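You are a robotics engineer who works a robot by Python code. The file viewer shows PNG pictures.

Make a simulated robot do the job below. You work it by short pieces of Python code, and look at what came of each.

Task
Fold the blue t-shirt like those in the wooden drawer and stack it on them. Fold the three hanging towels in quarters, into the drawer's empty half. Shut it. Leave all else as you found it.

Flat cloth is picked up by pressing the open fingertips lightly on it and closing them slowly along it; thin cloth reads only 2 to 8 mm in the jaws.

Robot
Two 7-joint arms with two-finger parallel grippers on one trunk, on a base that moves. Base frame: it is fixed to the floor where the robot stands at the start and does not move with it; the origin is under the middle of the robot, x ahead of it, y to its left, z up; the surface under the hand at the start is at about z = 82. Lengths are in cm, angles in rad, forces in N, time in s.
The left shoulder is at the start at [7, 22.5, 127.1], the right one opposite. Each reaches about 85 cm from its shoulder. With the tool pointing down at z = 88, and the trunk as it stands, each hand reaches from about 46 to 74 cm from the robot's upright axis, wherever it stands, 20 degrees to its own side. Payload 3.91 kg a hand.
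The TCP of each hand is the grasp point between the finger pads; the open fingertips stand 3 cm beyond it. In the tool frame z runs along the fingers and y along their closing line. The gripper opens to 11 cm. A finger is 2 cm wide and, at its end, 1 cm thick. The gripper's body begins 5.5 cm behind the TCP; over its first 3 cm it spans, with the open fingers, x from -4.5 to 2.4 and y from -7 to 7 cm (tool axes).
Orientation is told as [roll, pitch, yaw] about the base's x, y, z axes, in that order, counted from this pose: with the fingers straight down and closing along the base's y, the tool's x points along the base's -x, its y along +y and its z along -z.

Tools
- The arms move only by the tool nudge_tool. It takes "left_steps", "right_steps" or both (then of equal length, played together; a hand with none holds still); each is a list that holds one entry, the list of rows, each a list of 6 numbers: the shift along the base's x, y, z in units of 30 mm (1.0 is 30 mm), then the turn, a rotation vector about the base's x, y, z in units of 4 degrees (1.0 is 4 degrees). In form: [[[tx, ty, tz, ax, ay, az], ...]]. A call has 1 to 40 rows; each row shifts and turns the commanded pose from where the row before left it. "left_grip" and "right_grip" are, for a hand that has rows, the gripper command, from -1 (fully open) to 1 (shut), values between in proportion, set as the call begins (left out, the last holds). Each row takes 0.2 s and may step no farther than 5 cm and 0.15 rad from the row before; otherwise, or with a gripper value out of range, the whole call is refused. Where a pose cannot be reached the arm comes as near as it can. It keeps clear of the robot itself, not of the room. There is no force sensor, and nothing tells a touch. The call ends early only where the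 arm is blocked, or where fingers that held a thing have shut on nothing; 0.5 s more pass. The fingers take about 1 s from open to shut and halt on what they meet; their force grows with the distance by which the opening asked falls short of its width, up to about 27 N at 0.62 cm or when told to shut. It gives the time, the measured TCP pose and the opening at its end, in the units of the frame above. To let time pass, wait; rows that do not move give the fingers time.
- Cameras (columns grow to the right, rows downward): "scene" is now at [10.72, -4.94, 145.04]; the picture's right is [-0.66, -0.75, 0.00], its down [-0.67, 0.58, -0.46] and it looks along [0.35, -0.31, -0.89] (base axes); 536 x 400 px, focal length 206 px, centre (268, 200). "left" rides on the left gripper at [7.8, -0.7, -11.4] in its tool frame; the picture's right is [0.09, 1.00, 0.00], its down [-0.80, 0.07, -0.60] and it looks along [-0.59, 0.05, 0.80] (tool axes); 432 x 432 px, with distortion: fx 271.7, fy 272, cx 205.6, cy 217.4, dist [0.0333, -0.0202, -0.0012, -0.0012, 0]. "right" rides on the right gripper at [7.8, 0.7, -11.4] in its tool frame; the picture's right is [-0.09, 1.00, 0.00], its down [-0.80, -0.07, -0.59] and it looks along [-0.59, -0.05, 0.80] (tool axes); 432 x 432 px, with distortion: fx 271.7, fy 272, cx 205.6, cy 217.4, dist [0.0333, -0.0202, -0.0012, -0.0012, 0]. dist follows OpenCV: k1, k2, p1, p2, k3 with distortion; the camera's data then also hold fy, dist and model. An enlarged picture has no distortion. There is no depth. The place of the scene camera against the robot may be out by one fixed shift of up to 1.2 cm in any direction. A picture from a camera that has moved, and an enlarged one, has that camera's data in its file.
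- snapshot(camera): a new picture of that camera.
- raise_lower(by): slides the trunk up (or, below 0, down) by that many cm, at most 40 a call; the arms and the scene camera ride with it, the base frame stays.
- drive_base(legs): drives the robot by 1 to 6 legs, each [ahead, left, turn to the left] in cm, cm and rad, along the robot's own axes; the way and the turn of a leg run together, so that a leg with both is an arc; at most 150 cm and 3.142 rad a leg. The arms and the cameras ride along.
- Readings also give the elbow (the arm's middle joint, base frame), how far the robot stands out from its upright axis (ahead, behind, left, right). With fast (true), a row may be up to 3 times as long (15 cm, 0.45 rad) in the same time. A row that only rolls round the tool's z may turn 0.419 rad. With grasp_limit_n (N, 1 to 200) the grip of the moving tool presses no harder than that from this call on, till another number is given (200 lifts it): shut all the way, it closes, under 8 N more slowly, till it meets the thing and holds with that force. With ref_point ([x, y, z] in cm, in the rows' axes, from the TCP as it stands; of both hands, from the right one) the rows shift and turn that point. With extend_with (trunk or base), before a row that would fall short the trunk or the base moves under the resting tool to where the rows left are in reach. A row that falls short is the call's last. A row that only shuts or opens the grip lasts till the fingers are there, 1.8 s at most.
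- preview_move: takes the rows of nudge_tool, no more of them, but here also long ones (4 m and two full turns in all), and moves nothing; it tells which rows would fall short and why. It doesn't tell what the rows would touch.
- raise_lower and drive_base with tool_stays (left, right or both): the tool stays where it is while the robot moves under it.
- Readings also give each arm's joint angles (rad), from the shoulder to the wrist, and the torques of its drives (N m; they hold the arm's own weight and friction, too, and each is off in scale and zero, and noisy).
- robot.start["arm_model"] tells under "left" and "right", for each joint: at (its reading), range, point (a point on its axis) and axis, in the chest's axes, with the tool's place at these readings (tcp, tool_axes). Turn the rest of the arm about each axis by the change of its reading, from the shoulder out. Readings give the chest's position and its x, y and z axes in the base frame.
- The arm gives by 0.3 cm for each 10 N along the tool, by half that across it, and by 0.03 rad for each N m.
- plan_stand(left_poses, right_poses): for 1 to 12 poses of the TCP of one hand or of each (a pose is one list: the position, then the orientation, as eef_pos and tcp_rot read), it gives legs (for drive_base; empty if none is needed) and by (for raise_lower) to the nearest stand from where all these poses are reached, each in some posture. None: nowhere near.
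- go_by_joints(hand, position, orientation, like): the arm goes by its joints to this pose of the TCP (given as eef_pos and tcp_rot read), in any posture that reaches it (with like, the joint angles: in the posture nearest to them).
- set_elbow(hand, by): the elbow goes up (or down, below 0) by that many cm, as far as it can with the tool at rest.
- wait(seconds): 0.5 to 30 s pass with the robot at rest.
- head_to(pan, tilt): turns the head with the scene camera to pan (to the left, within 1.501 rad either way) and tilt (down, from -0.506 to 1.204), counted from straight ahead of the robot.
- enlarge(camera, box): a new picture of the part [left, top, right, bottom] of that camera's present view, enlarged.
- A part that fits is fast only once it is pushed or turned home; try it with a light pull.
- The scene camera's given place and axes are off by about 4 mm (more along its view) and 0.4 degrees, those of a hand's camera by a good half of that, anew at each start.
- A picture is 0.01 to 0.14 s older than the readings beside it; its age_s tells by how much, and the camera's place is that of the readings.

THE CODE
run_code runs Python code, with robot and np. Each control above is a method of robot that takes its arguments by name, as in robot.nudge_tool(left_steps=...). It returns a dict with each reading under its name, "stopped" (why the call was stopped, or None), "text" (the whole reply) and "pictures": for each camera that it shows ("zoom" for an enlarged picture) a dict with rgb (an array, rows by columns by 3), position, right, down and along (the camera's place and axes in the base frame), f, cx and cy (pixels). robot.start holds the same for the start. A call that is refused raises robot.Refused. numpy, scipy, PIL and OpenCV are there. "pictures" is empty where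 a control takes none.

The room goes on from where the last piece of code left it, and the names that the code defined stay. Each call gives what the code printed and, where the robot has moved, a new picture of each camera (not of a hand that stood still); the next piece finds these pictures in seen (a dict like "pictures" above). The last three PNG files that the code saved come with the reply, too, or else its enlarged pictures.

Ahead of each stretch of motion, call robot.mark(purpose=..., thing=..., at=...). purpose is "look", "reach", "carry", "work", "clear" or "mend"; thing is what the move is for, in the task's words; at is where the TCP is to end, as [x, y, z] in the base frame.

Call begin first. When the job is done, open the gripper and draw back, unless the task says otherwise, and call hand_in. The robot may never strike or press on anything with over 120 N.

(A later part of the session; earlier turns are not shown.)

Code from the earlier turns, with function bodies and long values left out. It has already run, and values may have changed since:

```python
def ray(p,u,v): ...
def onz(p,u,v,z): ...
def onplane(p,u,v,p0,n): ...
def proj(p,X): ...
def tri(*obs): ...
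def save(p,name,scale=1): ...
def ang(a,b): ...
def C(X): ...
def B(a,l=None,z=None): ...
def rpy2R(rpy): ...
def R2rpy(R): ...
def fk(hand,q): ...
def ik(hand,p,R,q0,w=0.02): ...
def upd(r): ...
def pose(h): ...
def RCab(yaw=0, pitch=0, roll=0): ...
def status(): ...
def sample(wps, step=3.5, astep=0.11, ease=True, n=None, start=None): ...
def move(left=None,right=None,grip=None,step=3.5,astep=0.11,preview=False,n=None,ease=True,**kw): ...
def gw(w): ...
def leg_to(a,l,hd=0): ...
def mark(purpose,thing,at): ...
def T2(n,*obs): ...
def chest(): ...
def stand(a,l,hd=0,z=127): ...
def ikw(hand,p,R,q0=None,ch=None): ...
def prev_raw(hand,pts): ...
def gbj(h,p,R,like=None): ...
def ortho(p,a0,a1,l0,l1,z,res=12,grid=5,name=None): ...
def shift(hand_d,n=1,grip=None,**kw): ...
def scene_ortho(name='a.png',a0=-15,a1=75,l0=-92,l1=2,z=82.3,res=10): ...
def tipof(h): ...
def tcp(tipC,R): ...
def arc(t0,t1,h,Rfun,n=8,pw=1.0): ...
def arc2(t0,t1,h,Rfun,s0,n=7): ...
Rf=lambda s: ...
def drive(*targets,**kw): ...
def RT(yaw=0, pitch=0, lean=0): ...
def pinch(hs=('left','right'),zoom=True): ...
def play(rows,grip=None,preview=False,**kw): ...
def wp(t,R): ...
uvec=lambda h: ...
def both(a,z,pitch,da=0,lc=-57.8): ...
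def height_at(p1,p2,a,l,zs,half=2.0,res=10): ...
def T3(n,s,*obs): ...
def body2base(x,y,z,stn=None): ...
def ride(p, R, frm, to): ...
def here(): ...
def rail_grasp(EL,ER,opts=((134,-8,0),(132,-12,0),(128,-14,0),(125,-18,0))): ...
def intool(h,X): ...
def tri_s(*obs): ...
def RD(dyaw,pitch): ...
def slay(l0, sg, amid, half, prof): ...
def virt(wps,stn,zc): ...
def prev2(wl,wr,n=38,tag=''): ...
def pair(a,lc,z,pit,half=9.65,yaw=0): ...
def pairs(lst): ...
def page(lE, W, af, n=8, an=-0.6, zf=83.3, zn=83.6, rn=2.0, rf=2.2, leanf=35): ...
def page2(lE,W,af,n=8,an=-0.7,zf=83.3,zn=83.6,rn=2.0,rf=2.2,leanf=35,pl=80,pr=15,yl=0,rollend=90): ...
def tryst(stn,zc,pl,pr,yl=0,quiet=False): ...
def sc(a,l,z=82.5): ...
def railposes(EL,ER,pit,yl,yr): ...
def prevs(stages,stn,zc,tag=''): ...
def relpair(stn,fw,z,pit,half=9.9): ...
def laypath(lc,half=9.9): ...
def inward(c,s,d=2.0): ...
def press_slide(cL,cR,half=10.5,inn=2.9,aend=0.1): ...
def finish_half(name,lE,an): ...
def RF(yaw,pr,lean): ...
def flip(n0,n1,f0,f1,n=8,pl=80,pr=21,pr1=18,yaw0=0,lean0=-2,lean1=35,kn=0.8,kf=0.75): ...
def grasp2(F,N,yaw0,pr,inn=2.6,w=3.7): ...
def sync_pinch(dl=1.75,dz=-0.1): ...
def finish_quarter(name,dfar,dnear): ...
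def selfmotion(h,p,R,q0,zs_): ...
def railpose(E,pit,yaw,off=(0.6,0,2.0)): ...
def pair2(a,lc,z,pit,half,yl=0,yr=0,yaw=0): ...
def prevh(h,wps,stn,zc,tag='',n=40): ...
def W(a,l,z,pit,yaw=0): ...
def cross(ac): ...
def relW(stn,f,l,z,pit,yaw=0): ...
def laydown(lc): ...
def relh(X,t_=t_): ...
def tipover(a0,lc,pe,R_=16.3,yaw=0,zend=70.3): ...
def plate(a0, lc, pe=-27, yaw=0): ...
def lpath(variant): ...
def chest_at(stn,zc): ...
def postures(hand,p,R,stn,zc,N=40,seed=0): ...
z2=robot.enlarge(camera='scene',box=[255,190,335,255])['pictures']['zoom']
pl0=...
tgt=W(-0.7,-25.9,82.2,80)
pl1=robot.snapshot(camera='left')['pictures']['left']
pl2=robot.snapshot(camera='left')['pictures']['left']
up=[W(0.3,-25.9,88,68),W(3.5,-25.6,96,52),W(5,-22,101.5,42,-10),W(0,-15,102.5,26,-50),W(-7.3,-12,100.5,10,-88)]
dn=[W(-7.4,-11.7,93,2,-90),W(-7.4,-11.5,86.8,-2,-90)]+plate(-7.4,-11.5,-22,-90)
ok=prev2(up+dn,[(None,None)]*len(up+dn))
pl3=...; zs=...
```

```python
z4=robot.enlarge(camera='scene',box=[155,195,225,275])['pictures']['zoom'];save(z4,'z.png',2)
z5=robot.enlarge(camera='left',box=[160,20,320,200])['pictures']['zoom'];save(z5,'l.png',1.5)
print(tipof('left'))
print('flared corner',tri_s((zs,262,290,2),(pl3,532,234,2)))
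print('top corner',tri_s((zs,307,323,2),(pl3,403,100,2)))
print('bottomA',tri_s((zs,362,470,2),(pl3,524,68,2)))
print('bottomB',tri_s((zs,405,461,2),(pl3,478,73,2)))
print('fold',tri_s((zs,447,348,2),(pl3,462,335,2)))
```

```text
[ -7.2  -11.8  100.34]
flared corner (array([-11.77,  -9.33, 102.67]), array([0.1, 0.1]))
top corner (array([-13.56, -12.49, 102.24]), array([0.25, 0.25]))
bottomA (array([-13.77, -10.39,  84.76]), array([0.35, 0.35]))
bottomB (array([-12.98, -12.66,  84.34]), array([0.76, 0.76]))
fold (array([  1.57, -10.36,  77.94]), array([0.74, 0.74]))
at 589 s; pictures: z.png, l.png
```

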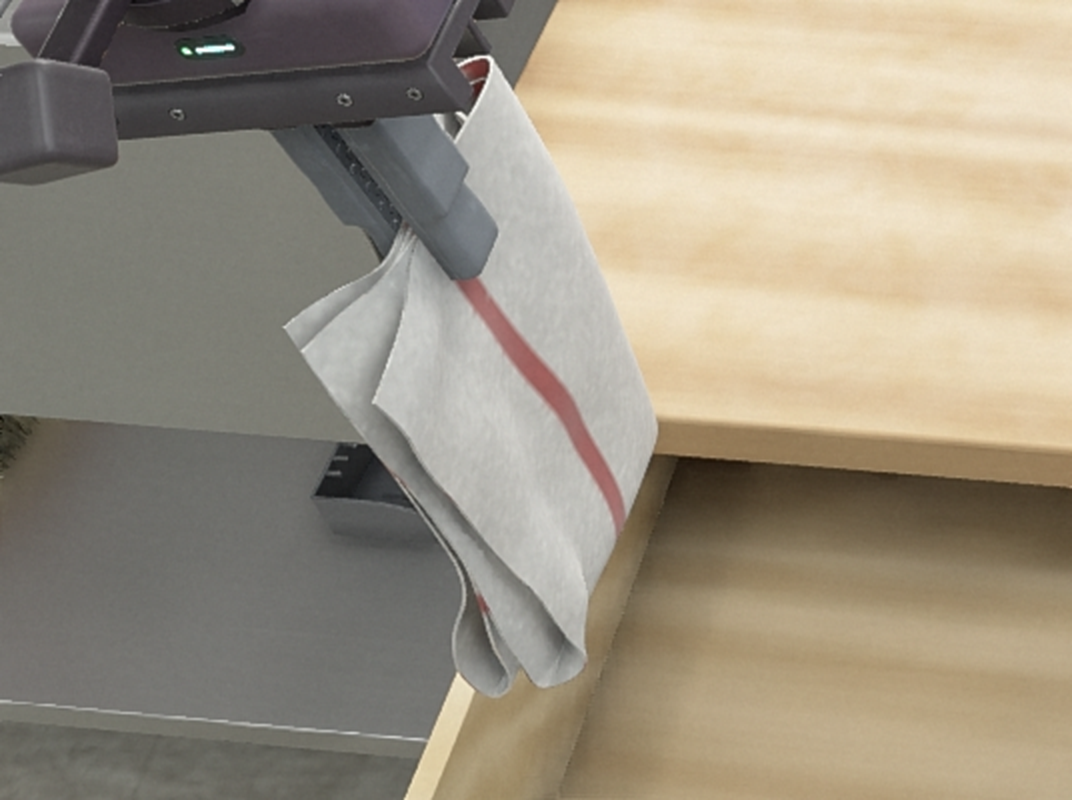

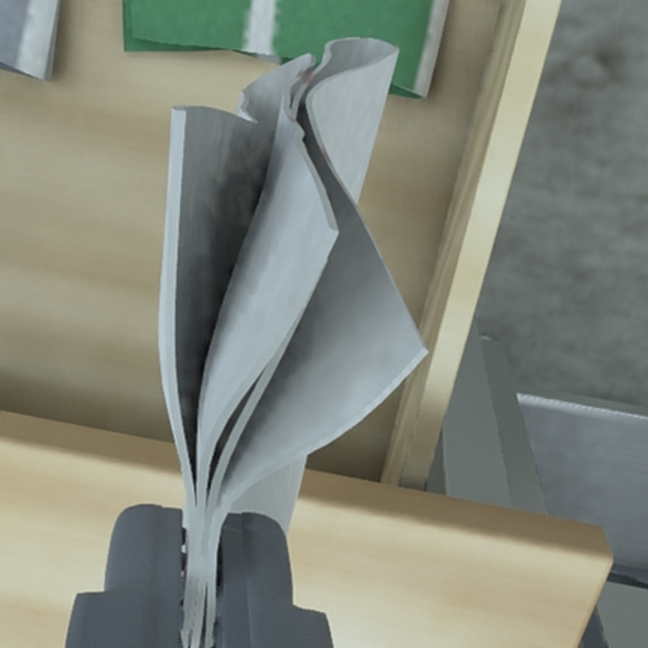

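```python
lc=-12.3
dn=[W(-7.2,-12.1,93,2,-90),W(-7.1,lc,86.2,-2,-90)]+[W(a,lc-d,z,p,-90) for a,d,z,p in ((-7.0,1.2,84.0,-7),(-6.9,6,81.6,-16),(-6.6,11,77.3,-21),(-5.9,14,73.3,-21),(-5.9,14.8,70.9,-22))]
rows=sample({'left':dn},step=2.0,astep=0.08)
t=play(rows,preview=True)['text'];print(len(rows['left']))
if 'every row' in t:
    mark('carry','white towel',dn[-1][0])
    r=play(rows)
    status();print(tipof('left'))
    pl4=robot.snapshot(camera='left')['pictures']['left'];save(pl4,'l.png',2)
    zs=robot.enlarge(camera='scene',box=[160,220,300,350])['pictures']['zoom'];save(zs,'z.png',2)
```

```text
every row is in reach
22
left C [ -5.96 -28.5   73.77] z-ax [ 0.    0.38 -0.93] y-ax [0.   0.93 0.38] w 0.44 q [ 1.08 -0.11 -2.09  0.46 -1.18 -0.15  2.31] elb [-25.51 -25.34 115.4 ]
right C [-17.42 -64.64 101.  ] z-ax [ 0.14 -0.   -0.99] y-ax [-0.99  0.05 -0.14] w 2.45 q [ 1.87  0.98 -2.03  2.19 -1.26 -0.11  1.22] elb [-33.67 -89.34 134.8 ]
base [-58.21 -42.71] hd 0.0 chest z 130.18 t 595.0 stopped None
[ -5.95 -27.37  70.99]
at 595 s; pictures: scene, left, l.png, z.png
```

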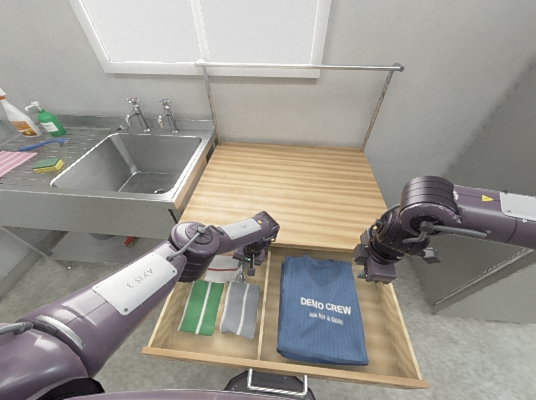

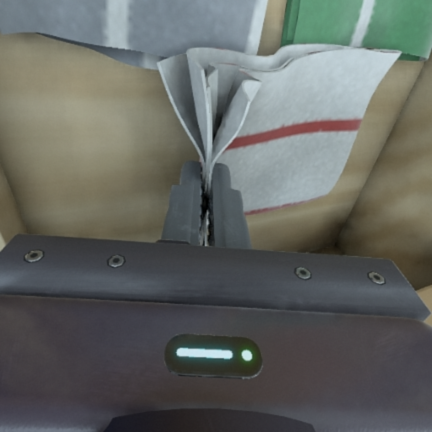

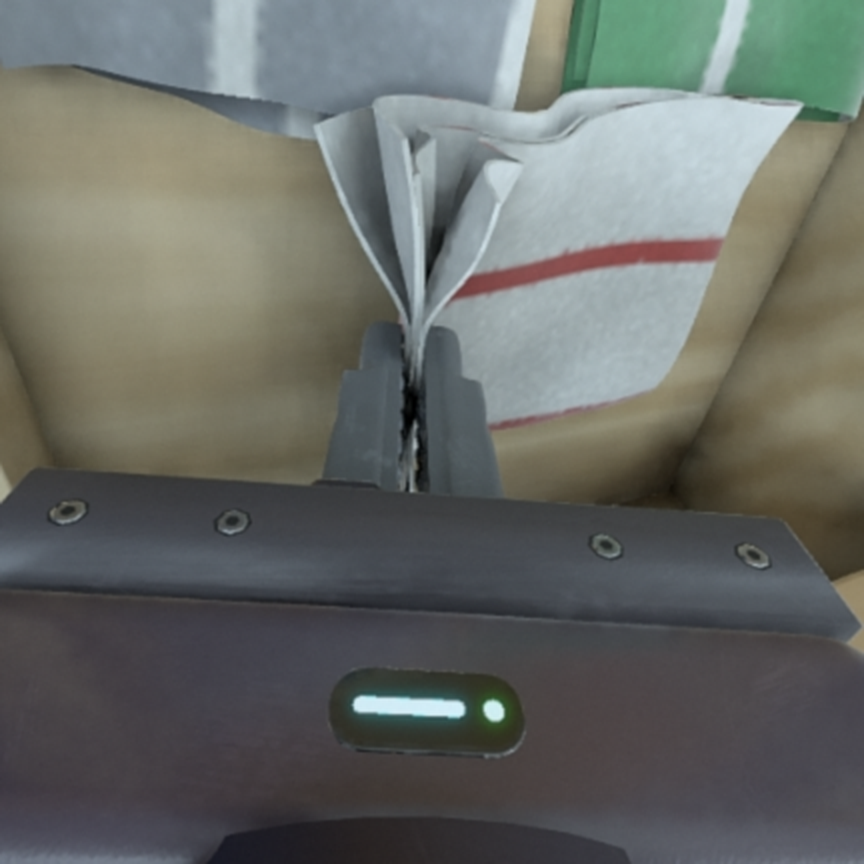

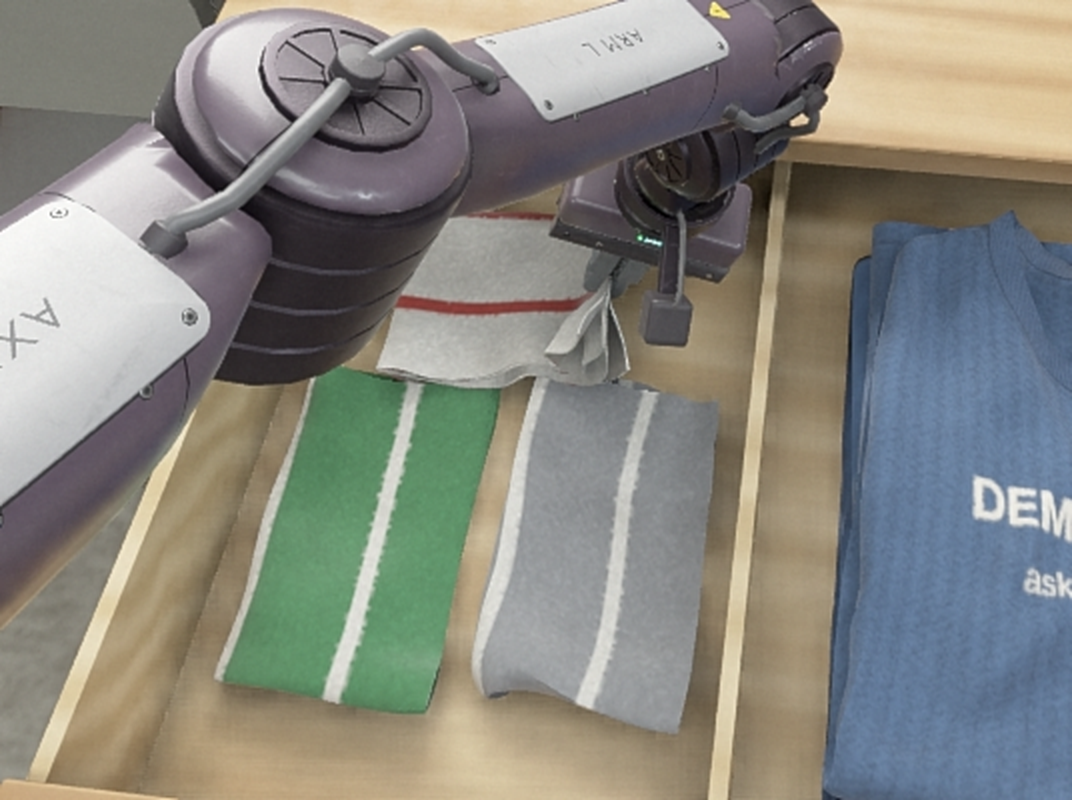

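```python
z5=robot.enlarge(camera='left',box=[140,20,300,180])['pictures']['zoom'];save(z5,'l.png',1.5)
z4=robot.enlarge(camera='scene',box=[215,250,265,295])['pictures']['zoom'];save(z4,'z.png',2)
print('under corner',tri_s((zs,629,368,2),(pl4,316,124,2)))
print('top corner',tri_s((zs,546,350,2),(pl4,523,164,2)))
print('closed corner',tri_s((zs,377,364,2),(pl4,802,103,2)))
print(C(onz(pl4,660/2,385/2,69)),C(onz(pl4,495/2,428/2,69)))
```

```text
under corner (array([-12.15, -30.37,  73.16]), array([0.17, 0.17]))
top corner (array([-10.96, -24.58,  71.21]), array([0.32, 0.32]))
closed corner (array([-12.47, -13.64,  69.9 ]), array([0.4, 0.4]))
[ -1.8  -13.81  69.  ] [ -1.02 -22.24  69.  ]
at 595 s; pictures: l.png, z.png
```

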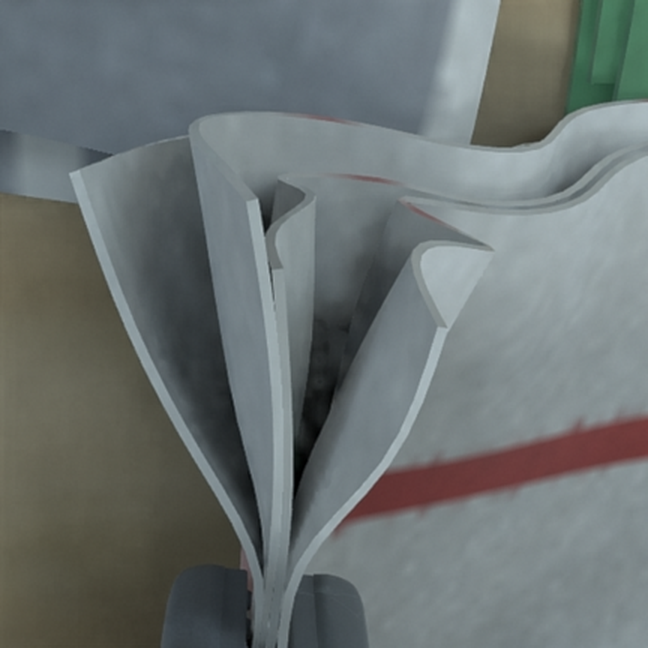

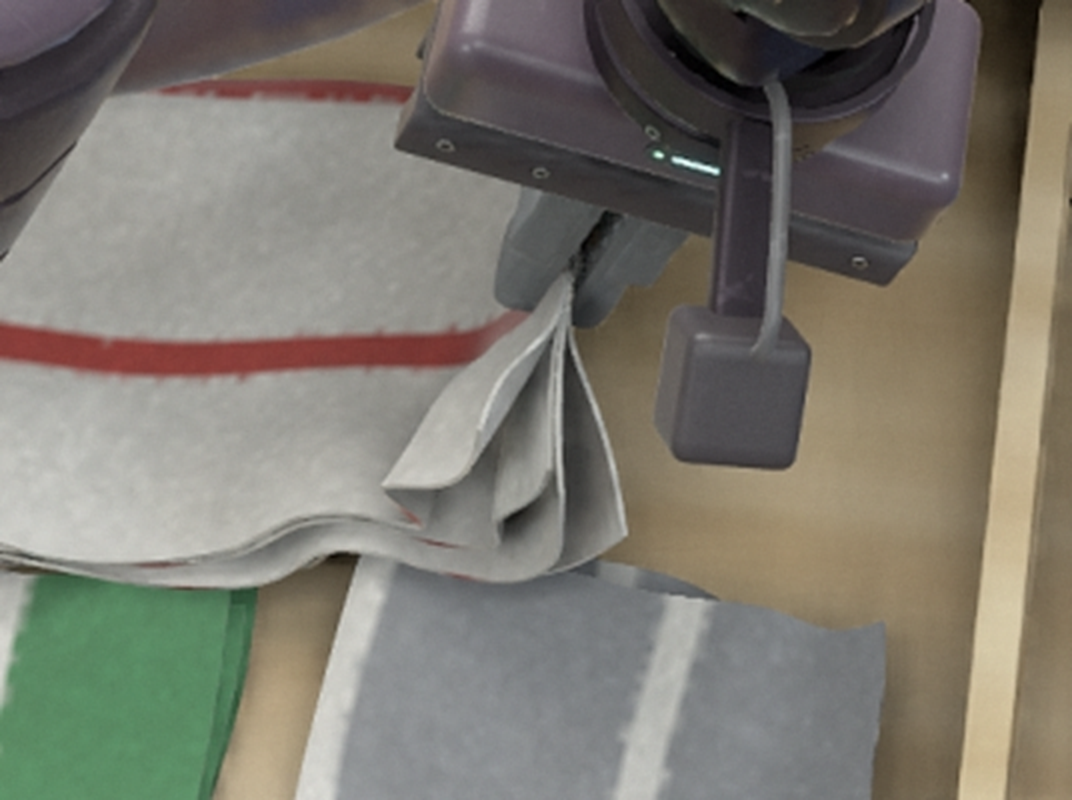

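```python
w1=[W(-5.9,-29.8,70.3,-26,-90)]
w2=[W(-5.9,-31,69.9,-20,-90),W(-5.9,-33.3,69.9,-10,-90),W(-7.5,-34,76,-4,-90),W(-12,-32,86,5,-90)]
t=play(sample({'left':w1+w2},step=2.0,astep=0.08),preview=True)['text']
if 'every row' in t:
    mark('carry','white towel',w1[-1][0])
    r=play(sample({'left':w1},step=0.8,astep=0.04))
    status();print(tipof('left'))
    pl4=robot.snapshot(camera='left')['pictures']['left'];save(pl4,'l.png',2)
    z4=robot.enlarge(camera='scene',box=[200,240,275,300])['pictures']['zoom'];save(z4,'z.png',2)
```

```text
every row is in reach
left C [ -5.9  -31.1   72.97] z-ax [ 0.    0.43 -0.9 ] y-ax [0.   0.9  0.43] w 0.44 q [ 0.8  -0.06 -1.    0.43 -0.88 -1.19  1.54] elb [-29.07 -23.97 110.2 ]
right C [-17.42 -64.66 101.  ] z-ax [ 0.14 -0.   -0.99] y-ax [-0.99  0.05 -0.14] w 2.45 q [ 1.87  0.98 -2.03  2.19 -1.25 -0.11  1.22] elb [-33.67 -89.34 134.8 ]
base [-58.21 -42.71] hd 0.0 chest z 130.19 t 598.4 stopped None
[ -5.9  -29.79  70.27]
at 598 s; pictures: scene, left, l.png, z.png
```

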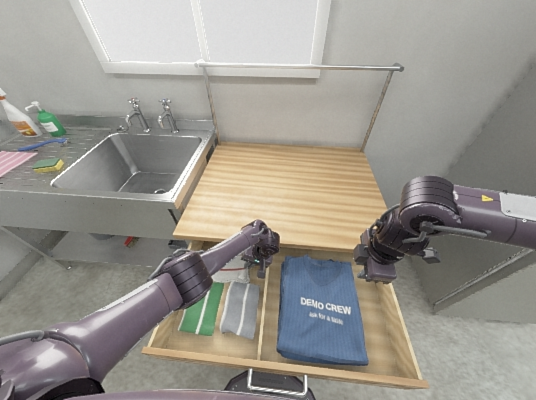

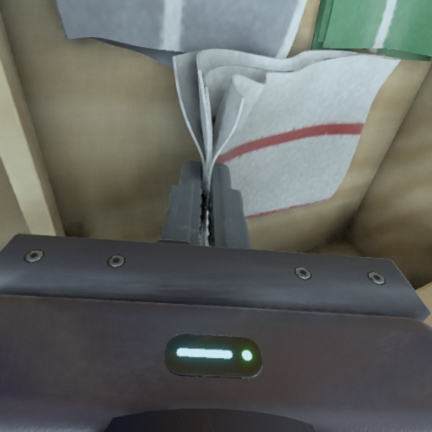

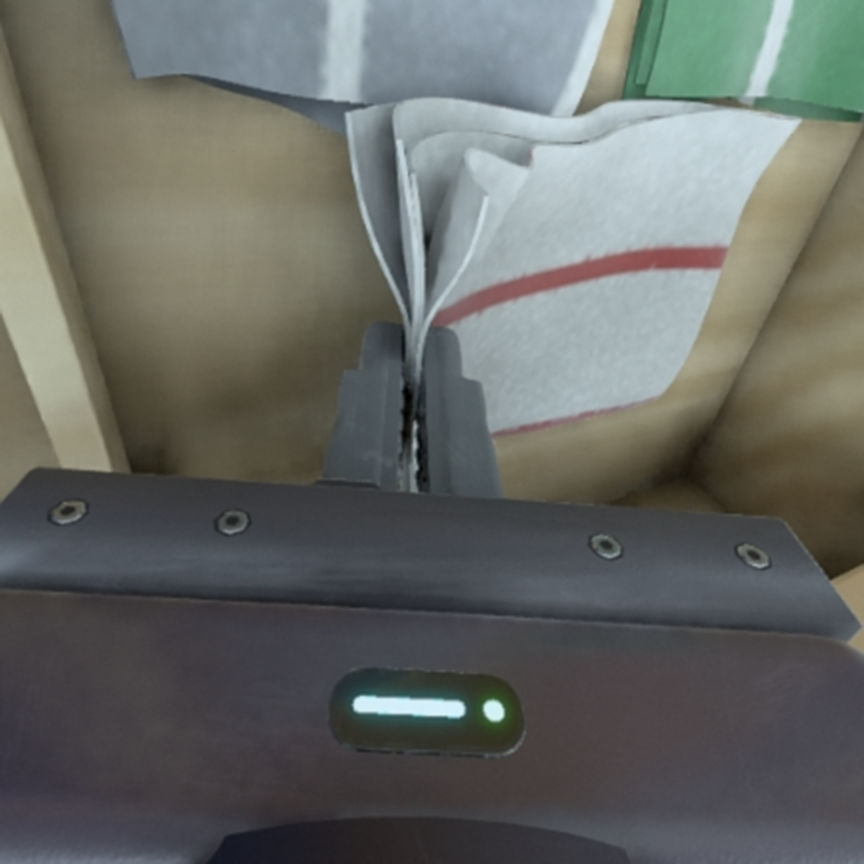

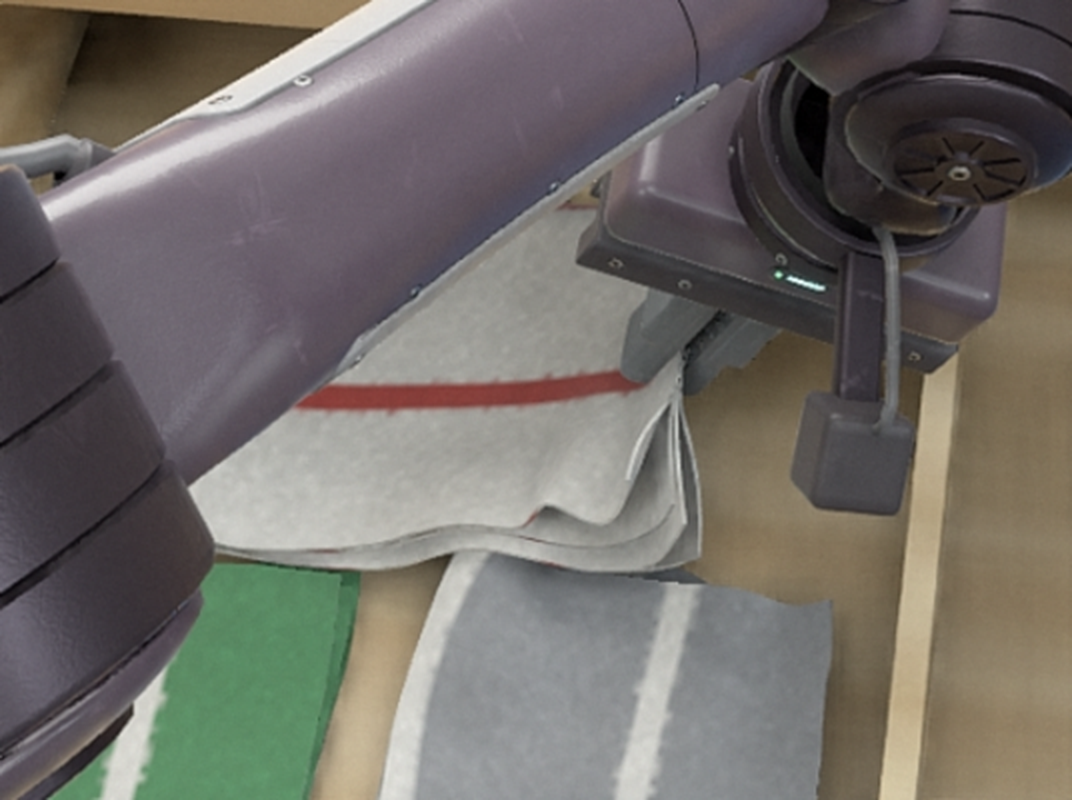

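```python
w2=[W(-5.9,-31.3,69.9,-20,-90),W(-5.9,-34,69.9,-10,-90),W(-6.6,-34.6,74,-6,-90),W(-8,-34,77,-3,-90)]
rows=sample({'left':w2},step=1.3,astep=0.07)
t=play(rows,preview=True)['text']
if 'every row' in t:
    mark('clear','white towel',w2[-1][0])
    r=play({'left':np.zeros((1,6))},grip={'left':gw(2.0)})
    r=play(rows)
    status();print(tipof('left'))
    pl4=robot.snapshot(camera='left')['pictures']['left'];save(pl4,'l.png',2)
    z4=robot.enlarge(camera='scene',box=[190,235,280,305])['pictures']['zoom'];save(z4,'z.png',2)
```

```text
every row is in reach
left C [ -8.05 -34.08  79.98] z-ax [ 0.    0.06 -1.  ] y-ax [-0.    1.    0.06] w 2.04 q [ 0.63  0.14 -0.66  1.01 -1.4  -1.15  1.87] elb [-32.26 -17.21 107.  ]
right C [-17.41 -64.65 101.  ] z-ax [ 0.14 -0.   -0.99] y-ax [-0.99  0.05 -0.14] w 2.45 q [ 1.87  0.98 -2.03  2.19 -1.25 -0.11  1.21] elb [-33.67 -89.34 134.8 ]
base [-58.21 -42.71] hd 0.0 chest z 130.19 t 602.0 stopped None
[ -8.04 -33.91  76.99]
at 602 s; pictures: scene, left, l.png, z.png
```

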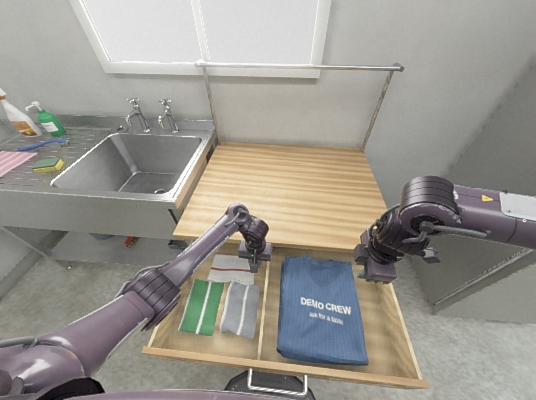

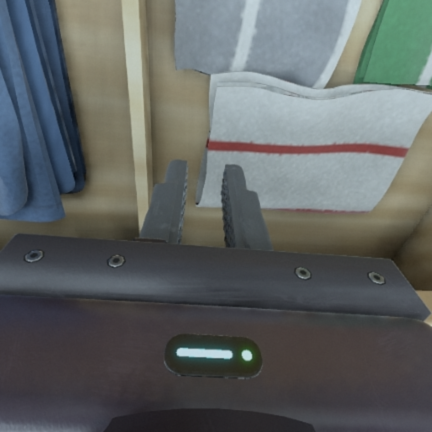

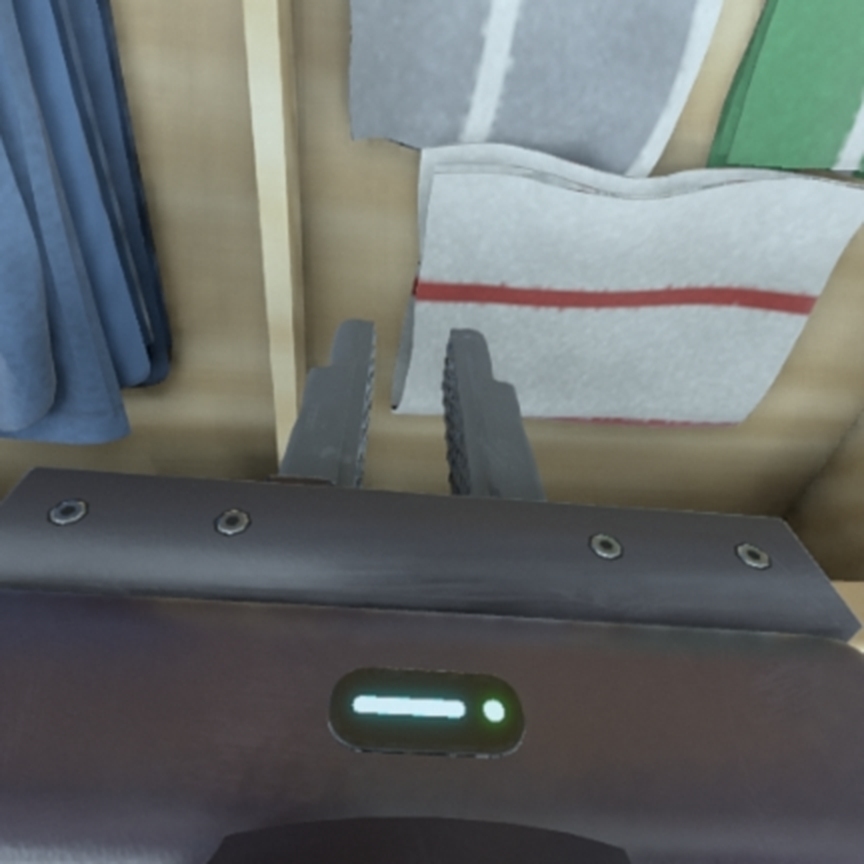

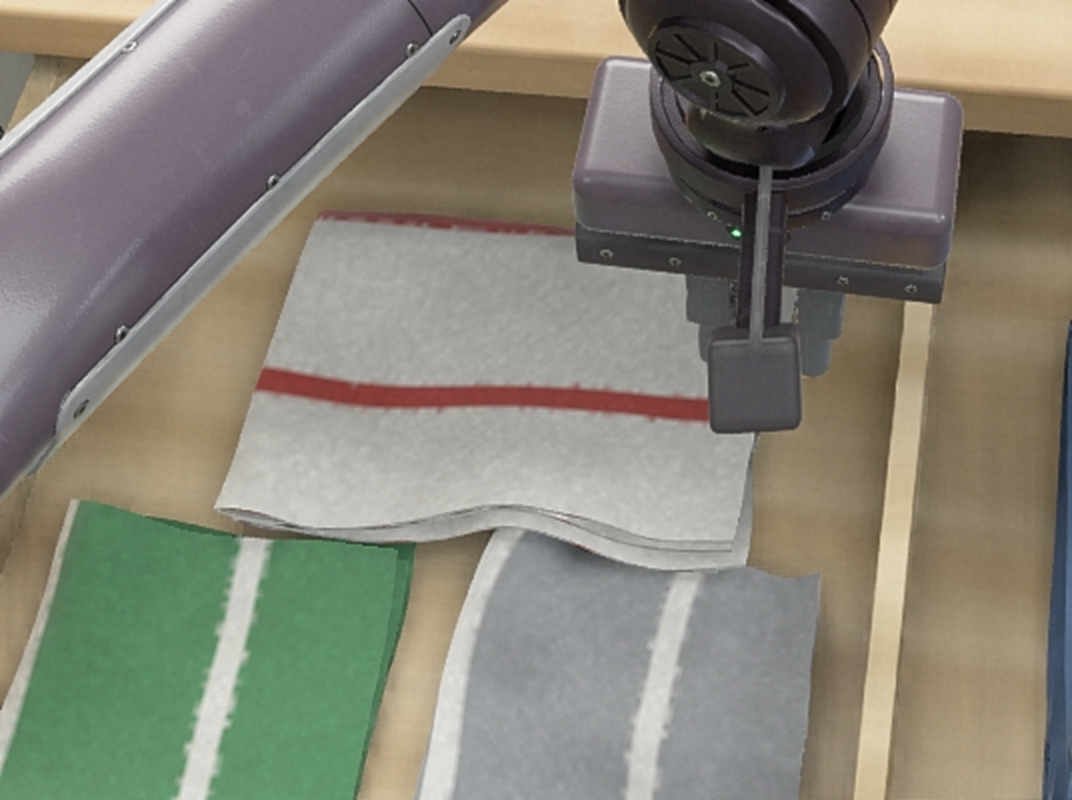

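```python
zz=scene_ortho('a.png',-42,10,-86,-2,69.5,res=12)
zg=robot.enlarge(camera='scene',box=[172,268,272,343])['pictures']['zoom'];save(zg,'z.png',2)
zb=robot.enlarge(camera='scene',box=[255,245,405,375])['pictures']['zoom'];save(zb,'b.png',2)
```

```text
at 602 s; pictures: a.png, z.png, b.png
```

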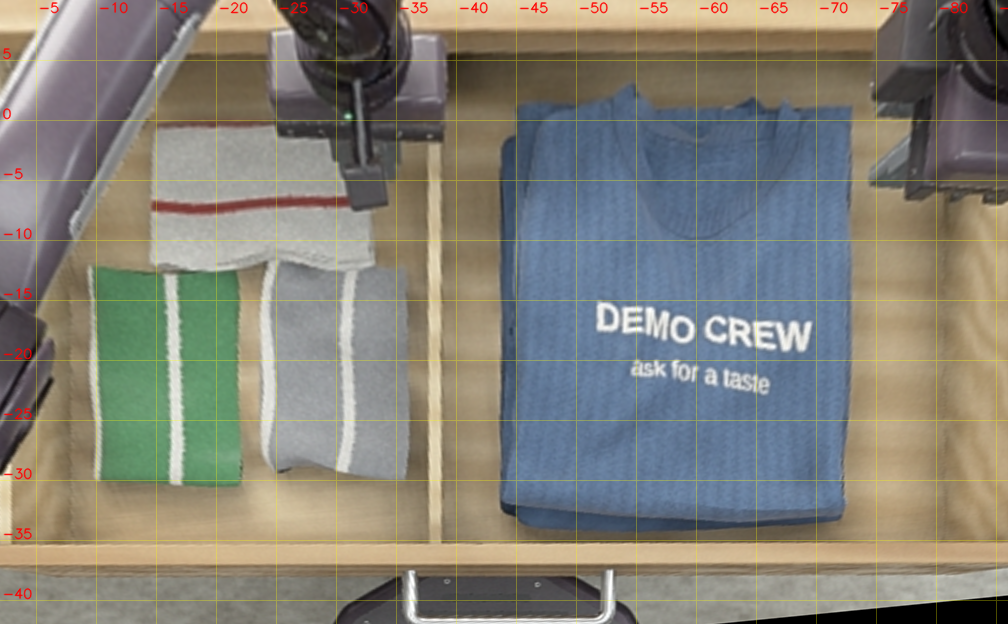

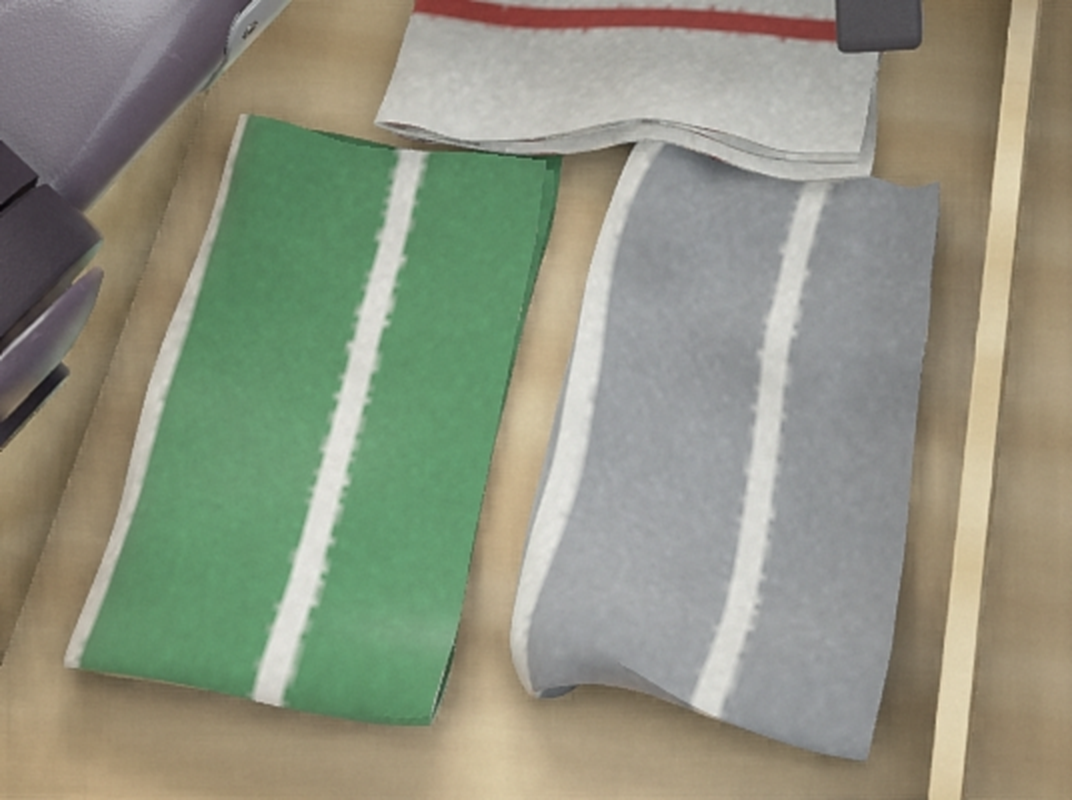

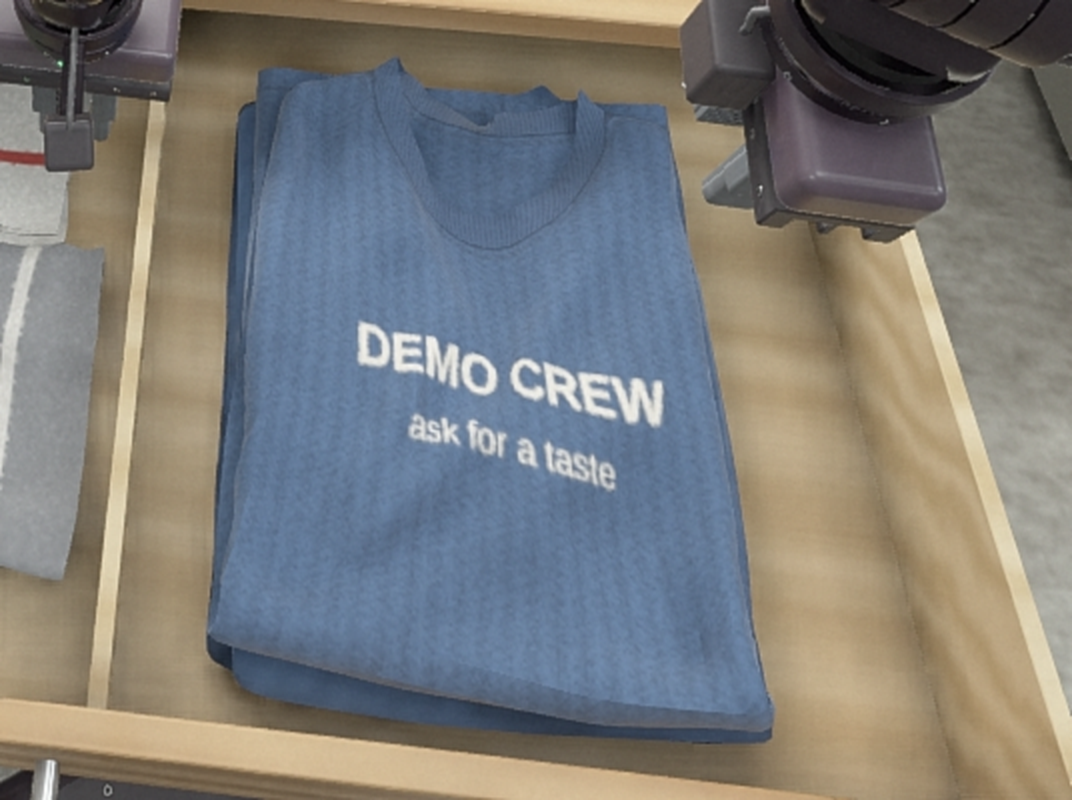

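```python
def closing(l,pit,yaw=0):
    return [W(-24,-30,82,12,-45),W(-37.5,l,82.5,pit-4,yaw),W(-41,l,79.8,pit,yaw),W(-40.8,l,75.8,pit,yaw),W(-20,l,75.8,pit+3,yaw),W(0.1,l,75.8,pit+6,yaw)]
for l in (-40,-33,-28):
    for pit in (30,42):
        wl=closing(l,pit)
        prev2(wl,[(None,None)]*len(wl),tag=str((l,pit)))
```

```text
(-40, 30) 27 every row is in reach
(-40, 42) 28 left hand would fall short: row 16 (row 16: the arm would meet the robot's body; short by 4.0 cm and 0.052 rad
(-33, 30) 27 every row is in reach
(-33, 42) 28 every row is in reach
(-28, 30) 27 every row is in reach
(-28, 42) 28 every row is in reach
at 602 s; pictures: scene
```

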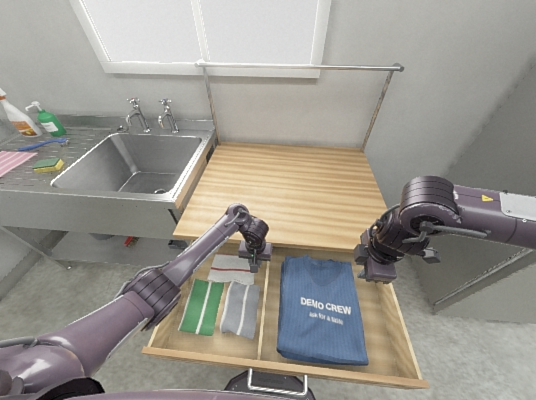

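```python
w=[W(-12,-33,79.5,0,-85),W(-28,-29,81,10,-55)]
rows=sample({'left':w})
t=play(rows,preview=True)['text']
if 'every row' in t:
    mark('reach','wooden drawer',W(-40.8,-38,75.8,40)[0])
    r=play(rows,grip={'left':1})
    status();print(tipof('left'))
    pl5=robot.snapshot(camera='left')['pictures']['left'];save(pl5,'l.png',2)
```

```text
every row is in reach
left C [-28.26 -28.56  83.96] z-ax [ 0.1  -0.14 -0.98] y-ax [-0.56  0.81 -0.17] w 0.0 q [ 0.39  0.92 -1.06  2.1  -1.16 -0.78  2.93] elb [-42.79   2.4  112.5 ]
right C [-17.42 -64.58 101.02] z-ax [ 0.14 -0.   -0.99] y-ax [-0.99  0.05 -0.14] w 2.45 q [ 1.87  0.98 -2.03  2.18 -1.25 -0.11  1.21] elb [-33.54 -89.29 134.8 ]
base [-58.21 -42.71] hd 0.0 chest z 130.24 t 604.8 stopped None
[-27.97 -28.99  81.01]
at 605 s; pictures: scene, left, l.png
```

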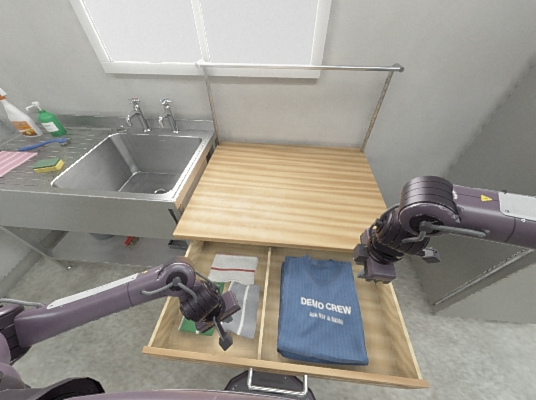

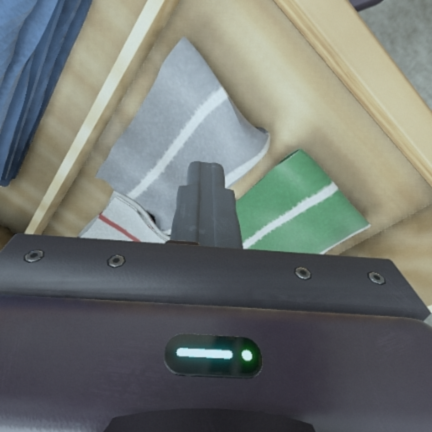

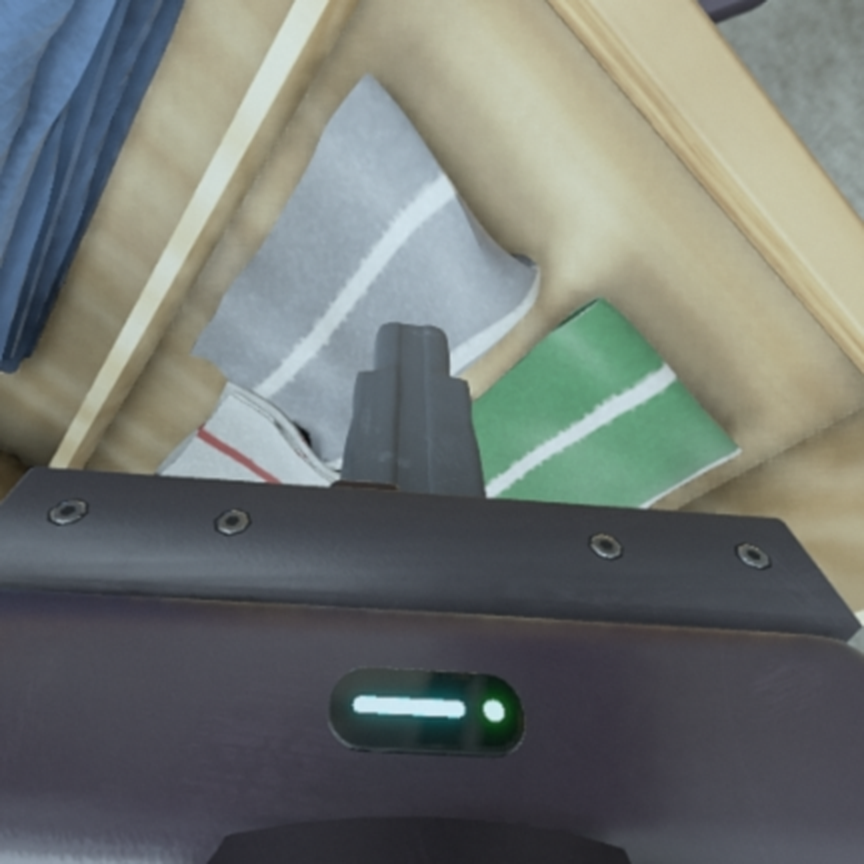

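```python
z6=robot.enlarge(camera='left',box=[170,25,330,185])['pictures']['zoom'];save(z6,'l.png',1.5)
print('stripe end',tri_s((zg,708,712,2),(pl5,449,182,2)))
print('right corner',tri_s((zg,868,758,2),(pl5,368,73,2)))
print('left corner',tri_s((zg,538,697,2),(pl5,539,268,2)))
print('peak',tri_s((zg,620,661,2),(pl5,478,240,2)))
print('green corner',tri_s((zg,430,724,2),(pl5,600,299,2)),tri_s((zg,68,665,2),(pl5,741,454,2)),tri_s((zg,268,705,2),(pl5,674,371,2)))
print('white corner',tri_s((zg,872,176,2),(pl5,228,382,2)))
for l in (-40,-36,-33):
    for pit in (36,42):
        wl=closing(l,pit)[1:]
        prev2(wl,[(None,None)]*len(wl),tag=str((l,pit)))
```

```text
stripe end (array([-29.6 , -30.72,  70.1 ]), array([0.26, 0.26]))
right corner (array([-30.34, -35.81,  70.18]), array([0.26, 0.26]))
left corner (array([-28.42, -23.74,  63.4 ]), array([0.15, 0.15]))
peak (array([-27.98, -27.44,  67.2 ]), array([0.45, 0.45]))
green corner (array([-30.37, -21.58,  68.16]), array([0.17, 0.17])) (array([-30.07,  -9.82,  69.07]), array([0.17, 0.17])) (array([-30.68, -16.79,  69.77]), array([0.22, 0.22]))
white corner (array([-11.63, -33.17,  68.1 ]), array([0.11, 0.11]))
(-40, 36) 22 left hand would fall short: row 9, 10 (row 9: joint 3, 7 at its end ; short by 1.7 cm and 0.087 rad
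(-40, 42) 22 left hand would fall short: row 8, 9, 10 (row 8: joint 3, 7 at its end ; short by 1.3 cm and 0.07 rad
(-36, 36) 22 left hand would fall short: row 8, 9, 10 (row 8: joint 3, 7 at its end ; short by 0.8 cm and 0.052 rad
(-36, 42) 22 left hand would fall short: row 10 (row 10: the arm would meet the robot's body; short by 2.8 cm and 0.035 rad
(-33, 36) 22 every row is in reach
(-33, 42) 22 every row is in reach
at 605 s; pictures: scene, l.png
```

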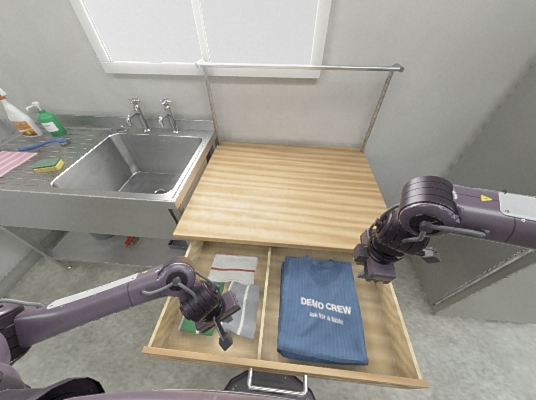

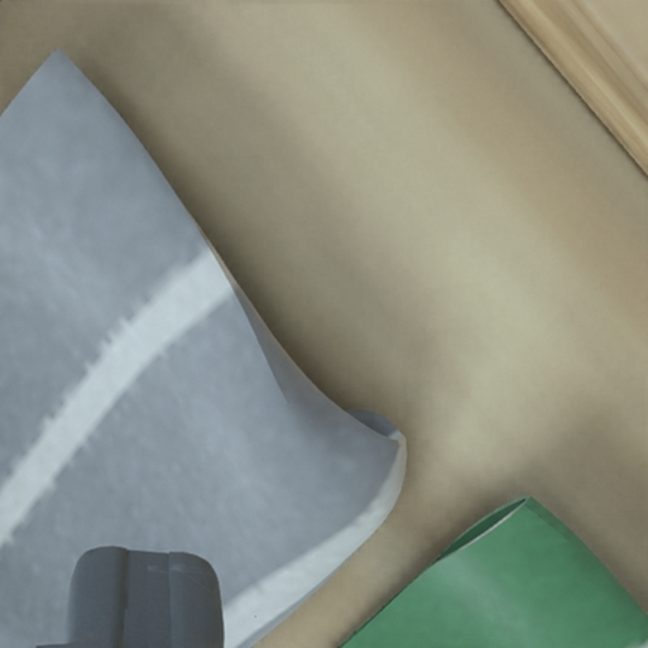

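```python
pr=robot.snapshot(camera='right')['pictures']['right']
p1,R1=pose('right');p0=B(-13.01,-31.19,79.98);R0_=RCab(0,0,-90);Q=R0_@R1.T
old=dict(pr);old['position']=p0+Q@(np.array(pr['position'])-p1)
for k in('right','down','along'): old[k]=Q@np.array(pr[k])
print('open corner',tri_s((zg,938,185,2),(old,390,134,2)))
print('left corner',tri_s((zg,530,690,2),(old,805,372,2)),tri_s((pl5,539,272,2),(old,805,372,2)))
for uv in ((815,330),(830,305),(845,280),(860,260)):
    print(uv,tri_s((zg,620,661,2),(old,*uv,2)),tri_s((zg,570,675,2),(old,*uv,2)))
print('stripe',tri_s((zg,742,590,2),(old,745,233,2)))
```

```text
open corner (array([-12.57, -35.94,  70.28]), array([0.2, 0.2]))
left corner (array([-29.52, -25.28,  70.58]), array([0.25, 0.25])) (array([-29.87, -25.26,  70.18]), array([0.02, 0.02]))
(815, 330) (array([-28.58, -27.94,  71.49]), array([0.11, 0.11])) (array([-29.16, -26.86,  70.62]), array([0.69, 0.69]))
(830, 305) (array([-28.75, -28.42,  71.45]), array([0.62, 0.62])) (array([-29.31, -27.39,  70.65]), array([1.22, 1.22]))
(845, 280) (array([-28.88, -28.92,  71.51]), array([1.1, 1.1])) (array([-29.43, -27.94,  70.79]), array([1.72, 1.72]))
(860, 260) (array([-28.98, -29.34,  71.73]), array([1.48, 1.48])) (array([-29.51, -28.4 ,  71.07]), array([2.11, 2.11]))
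stripe (array([-25.9 , -31.22,  69.55]), array([0.24, 0.24]))
at 605 s; pictures: none, as the robot has not moved
```

```python
w=[W(-27.6,-27.3,74,10,-52),W(-27.4,-27.0,69.1,10,-52)]
w2=[W(-27.6,-27.2,74,10,-50),W(-29.5,-28.5,81,14,-42)]
t=play(sample({'left':w+w2},step=2.5),preview=True)['text']
if 'every row' in t:
    mark('work','grey towel',w[-1][0])
    r=play(sample({'left':w},step=2.2))
    pa=robot.snapshot(camera='left')['pictures']['left'];save(pa,'l0.png',2)
    mark('clear','grey towel',w2[-1][0])
    r=play(sample({'left':w2},step=3))
    status();print(tipof('left'))
    pl6=robot.snapshot(camera='left')['pictures']['left'];save(pl6,'l.png',2)
```

```text
every row is in reach
left C [-30.04 -28.05  83.89] z-ax [ 0.18 -0.15 -0.97] y-ax [-0.72  0.65 -0.24] w 0.0 q [ 0.26  1.02 -1.06  2.19 -0.91 -0.86  2.99] elb [-45.68   4.23 113.8 ]
right C [-17.41 -64.58 101.02] z-ax [ 0.14 -0.   -0.99] y-ax [-0.99  0.05 -0.14] w 2.45 q [ 1.87  0.98 -2.03  2.18 -1.25 -0.11  1.21] elb [-33.63 -89.25 134.8 ]
base [-58.21 -42.71] hd 0.0 chest z 130.14 t 608.0 stopped None
[-29.49 -28.51  80.98]
at 608 s; pictures: scene, left, l0.png, l.png
```

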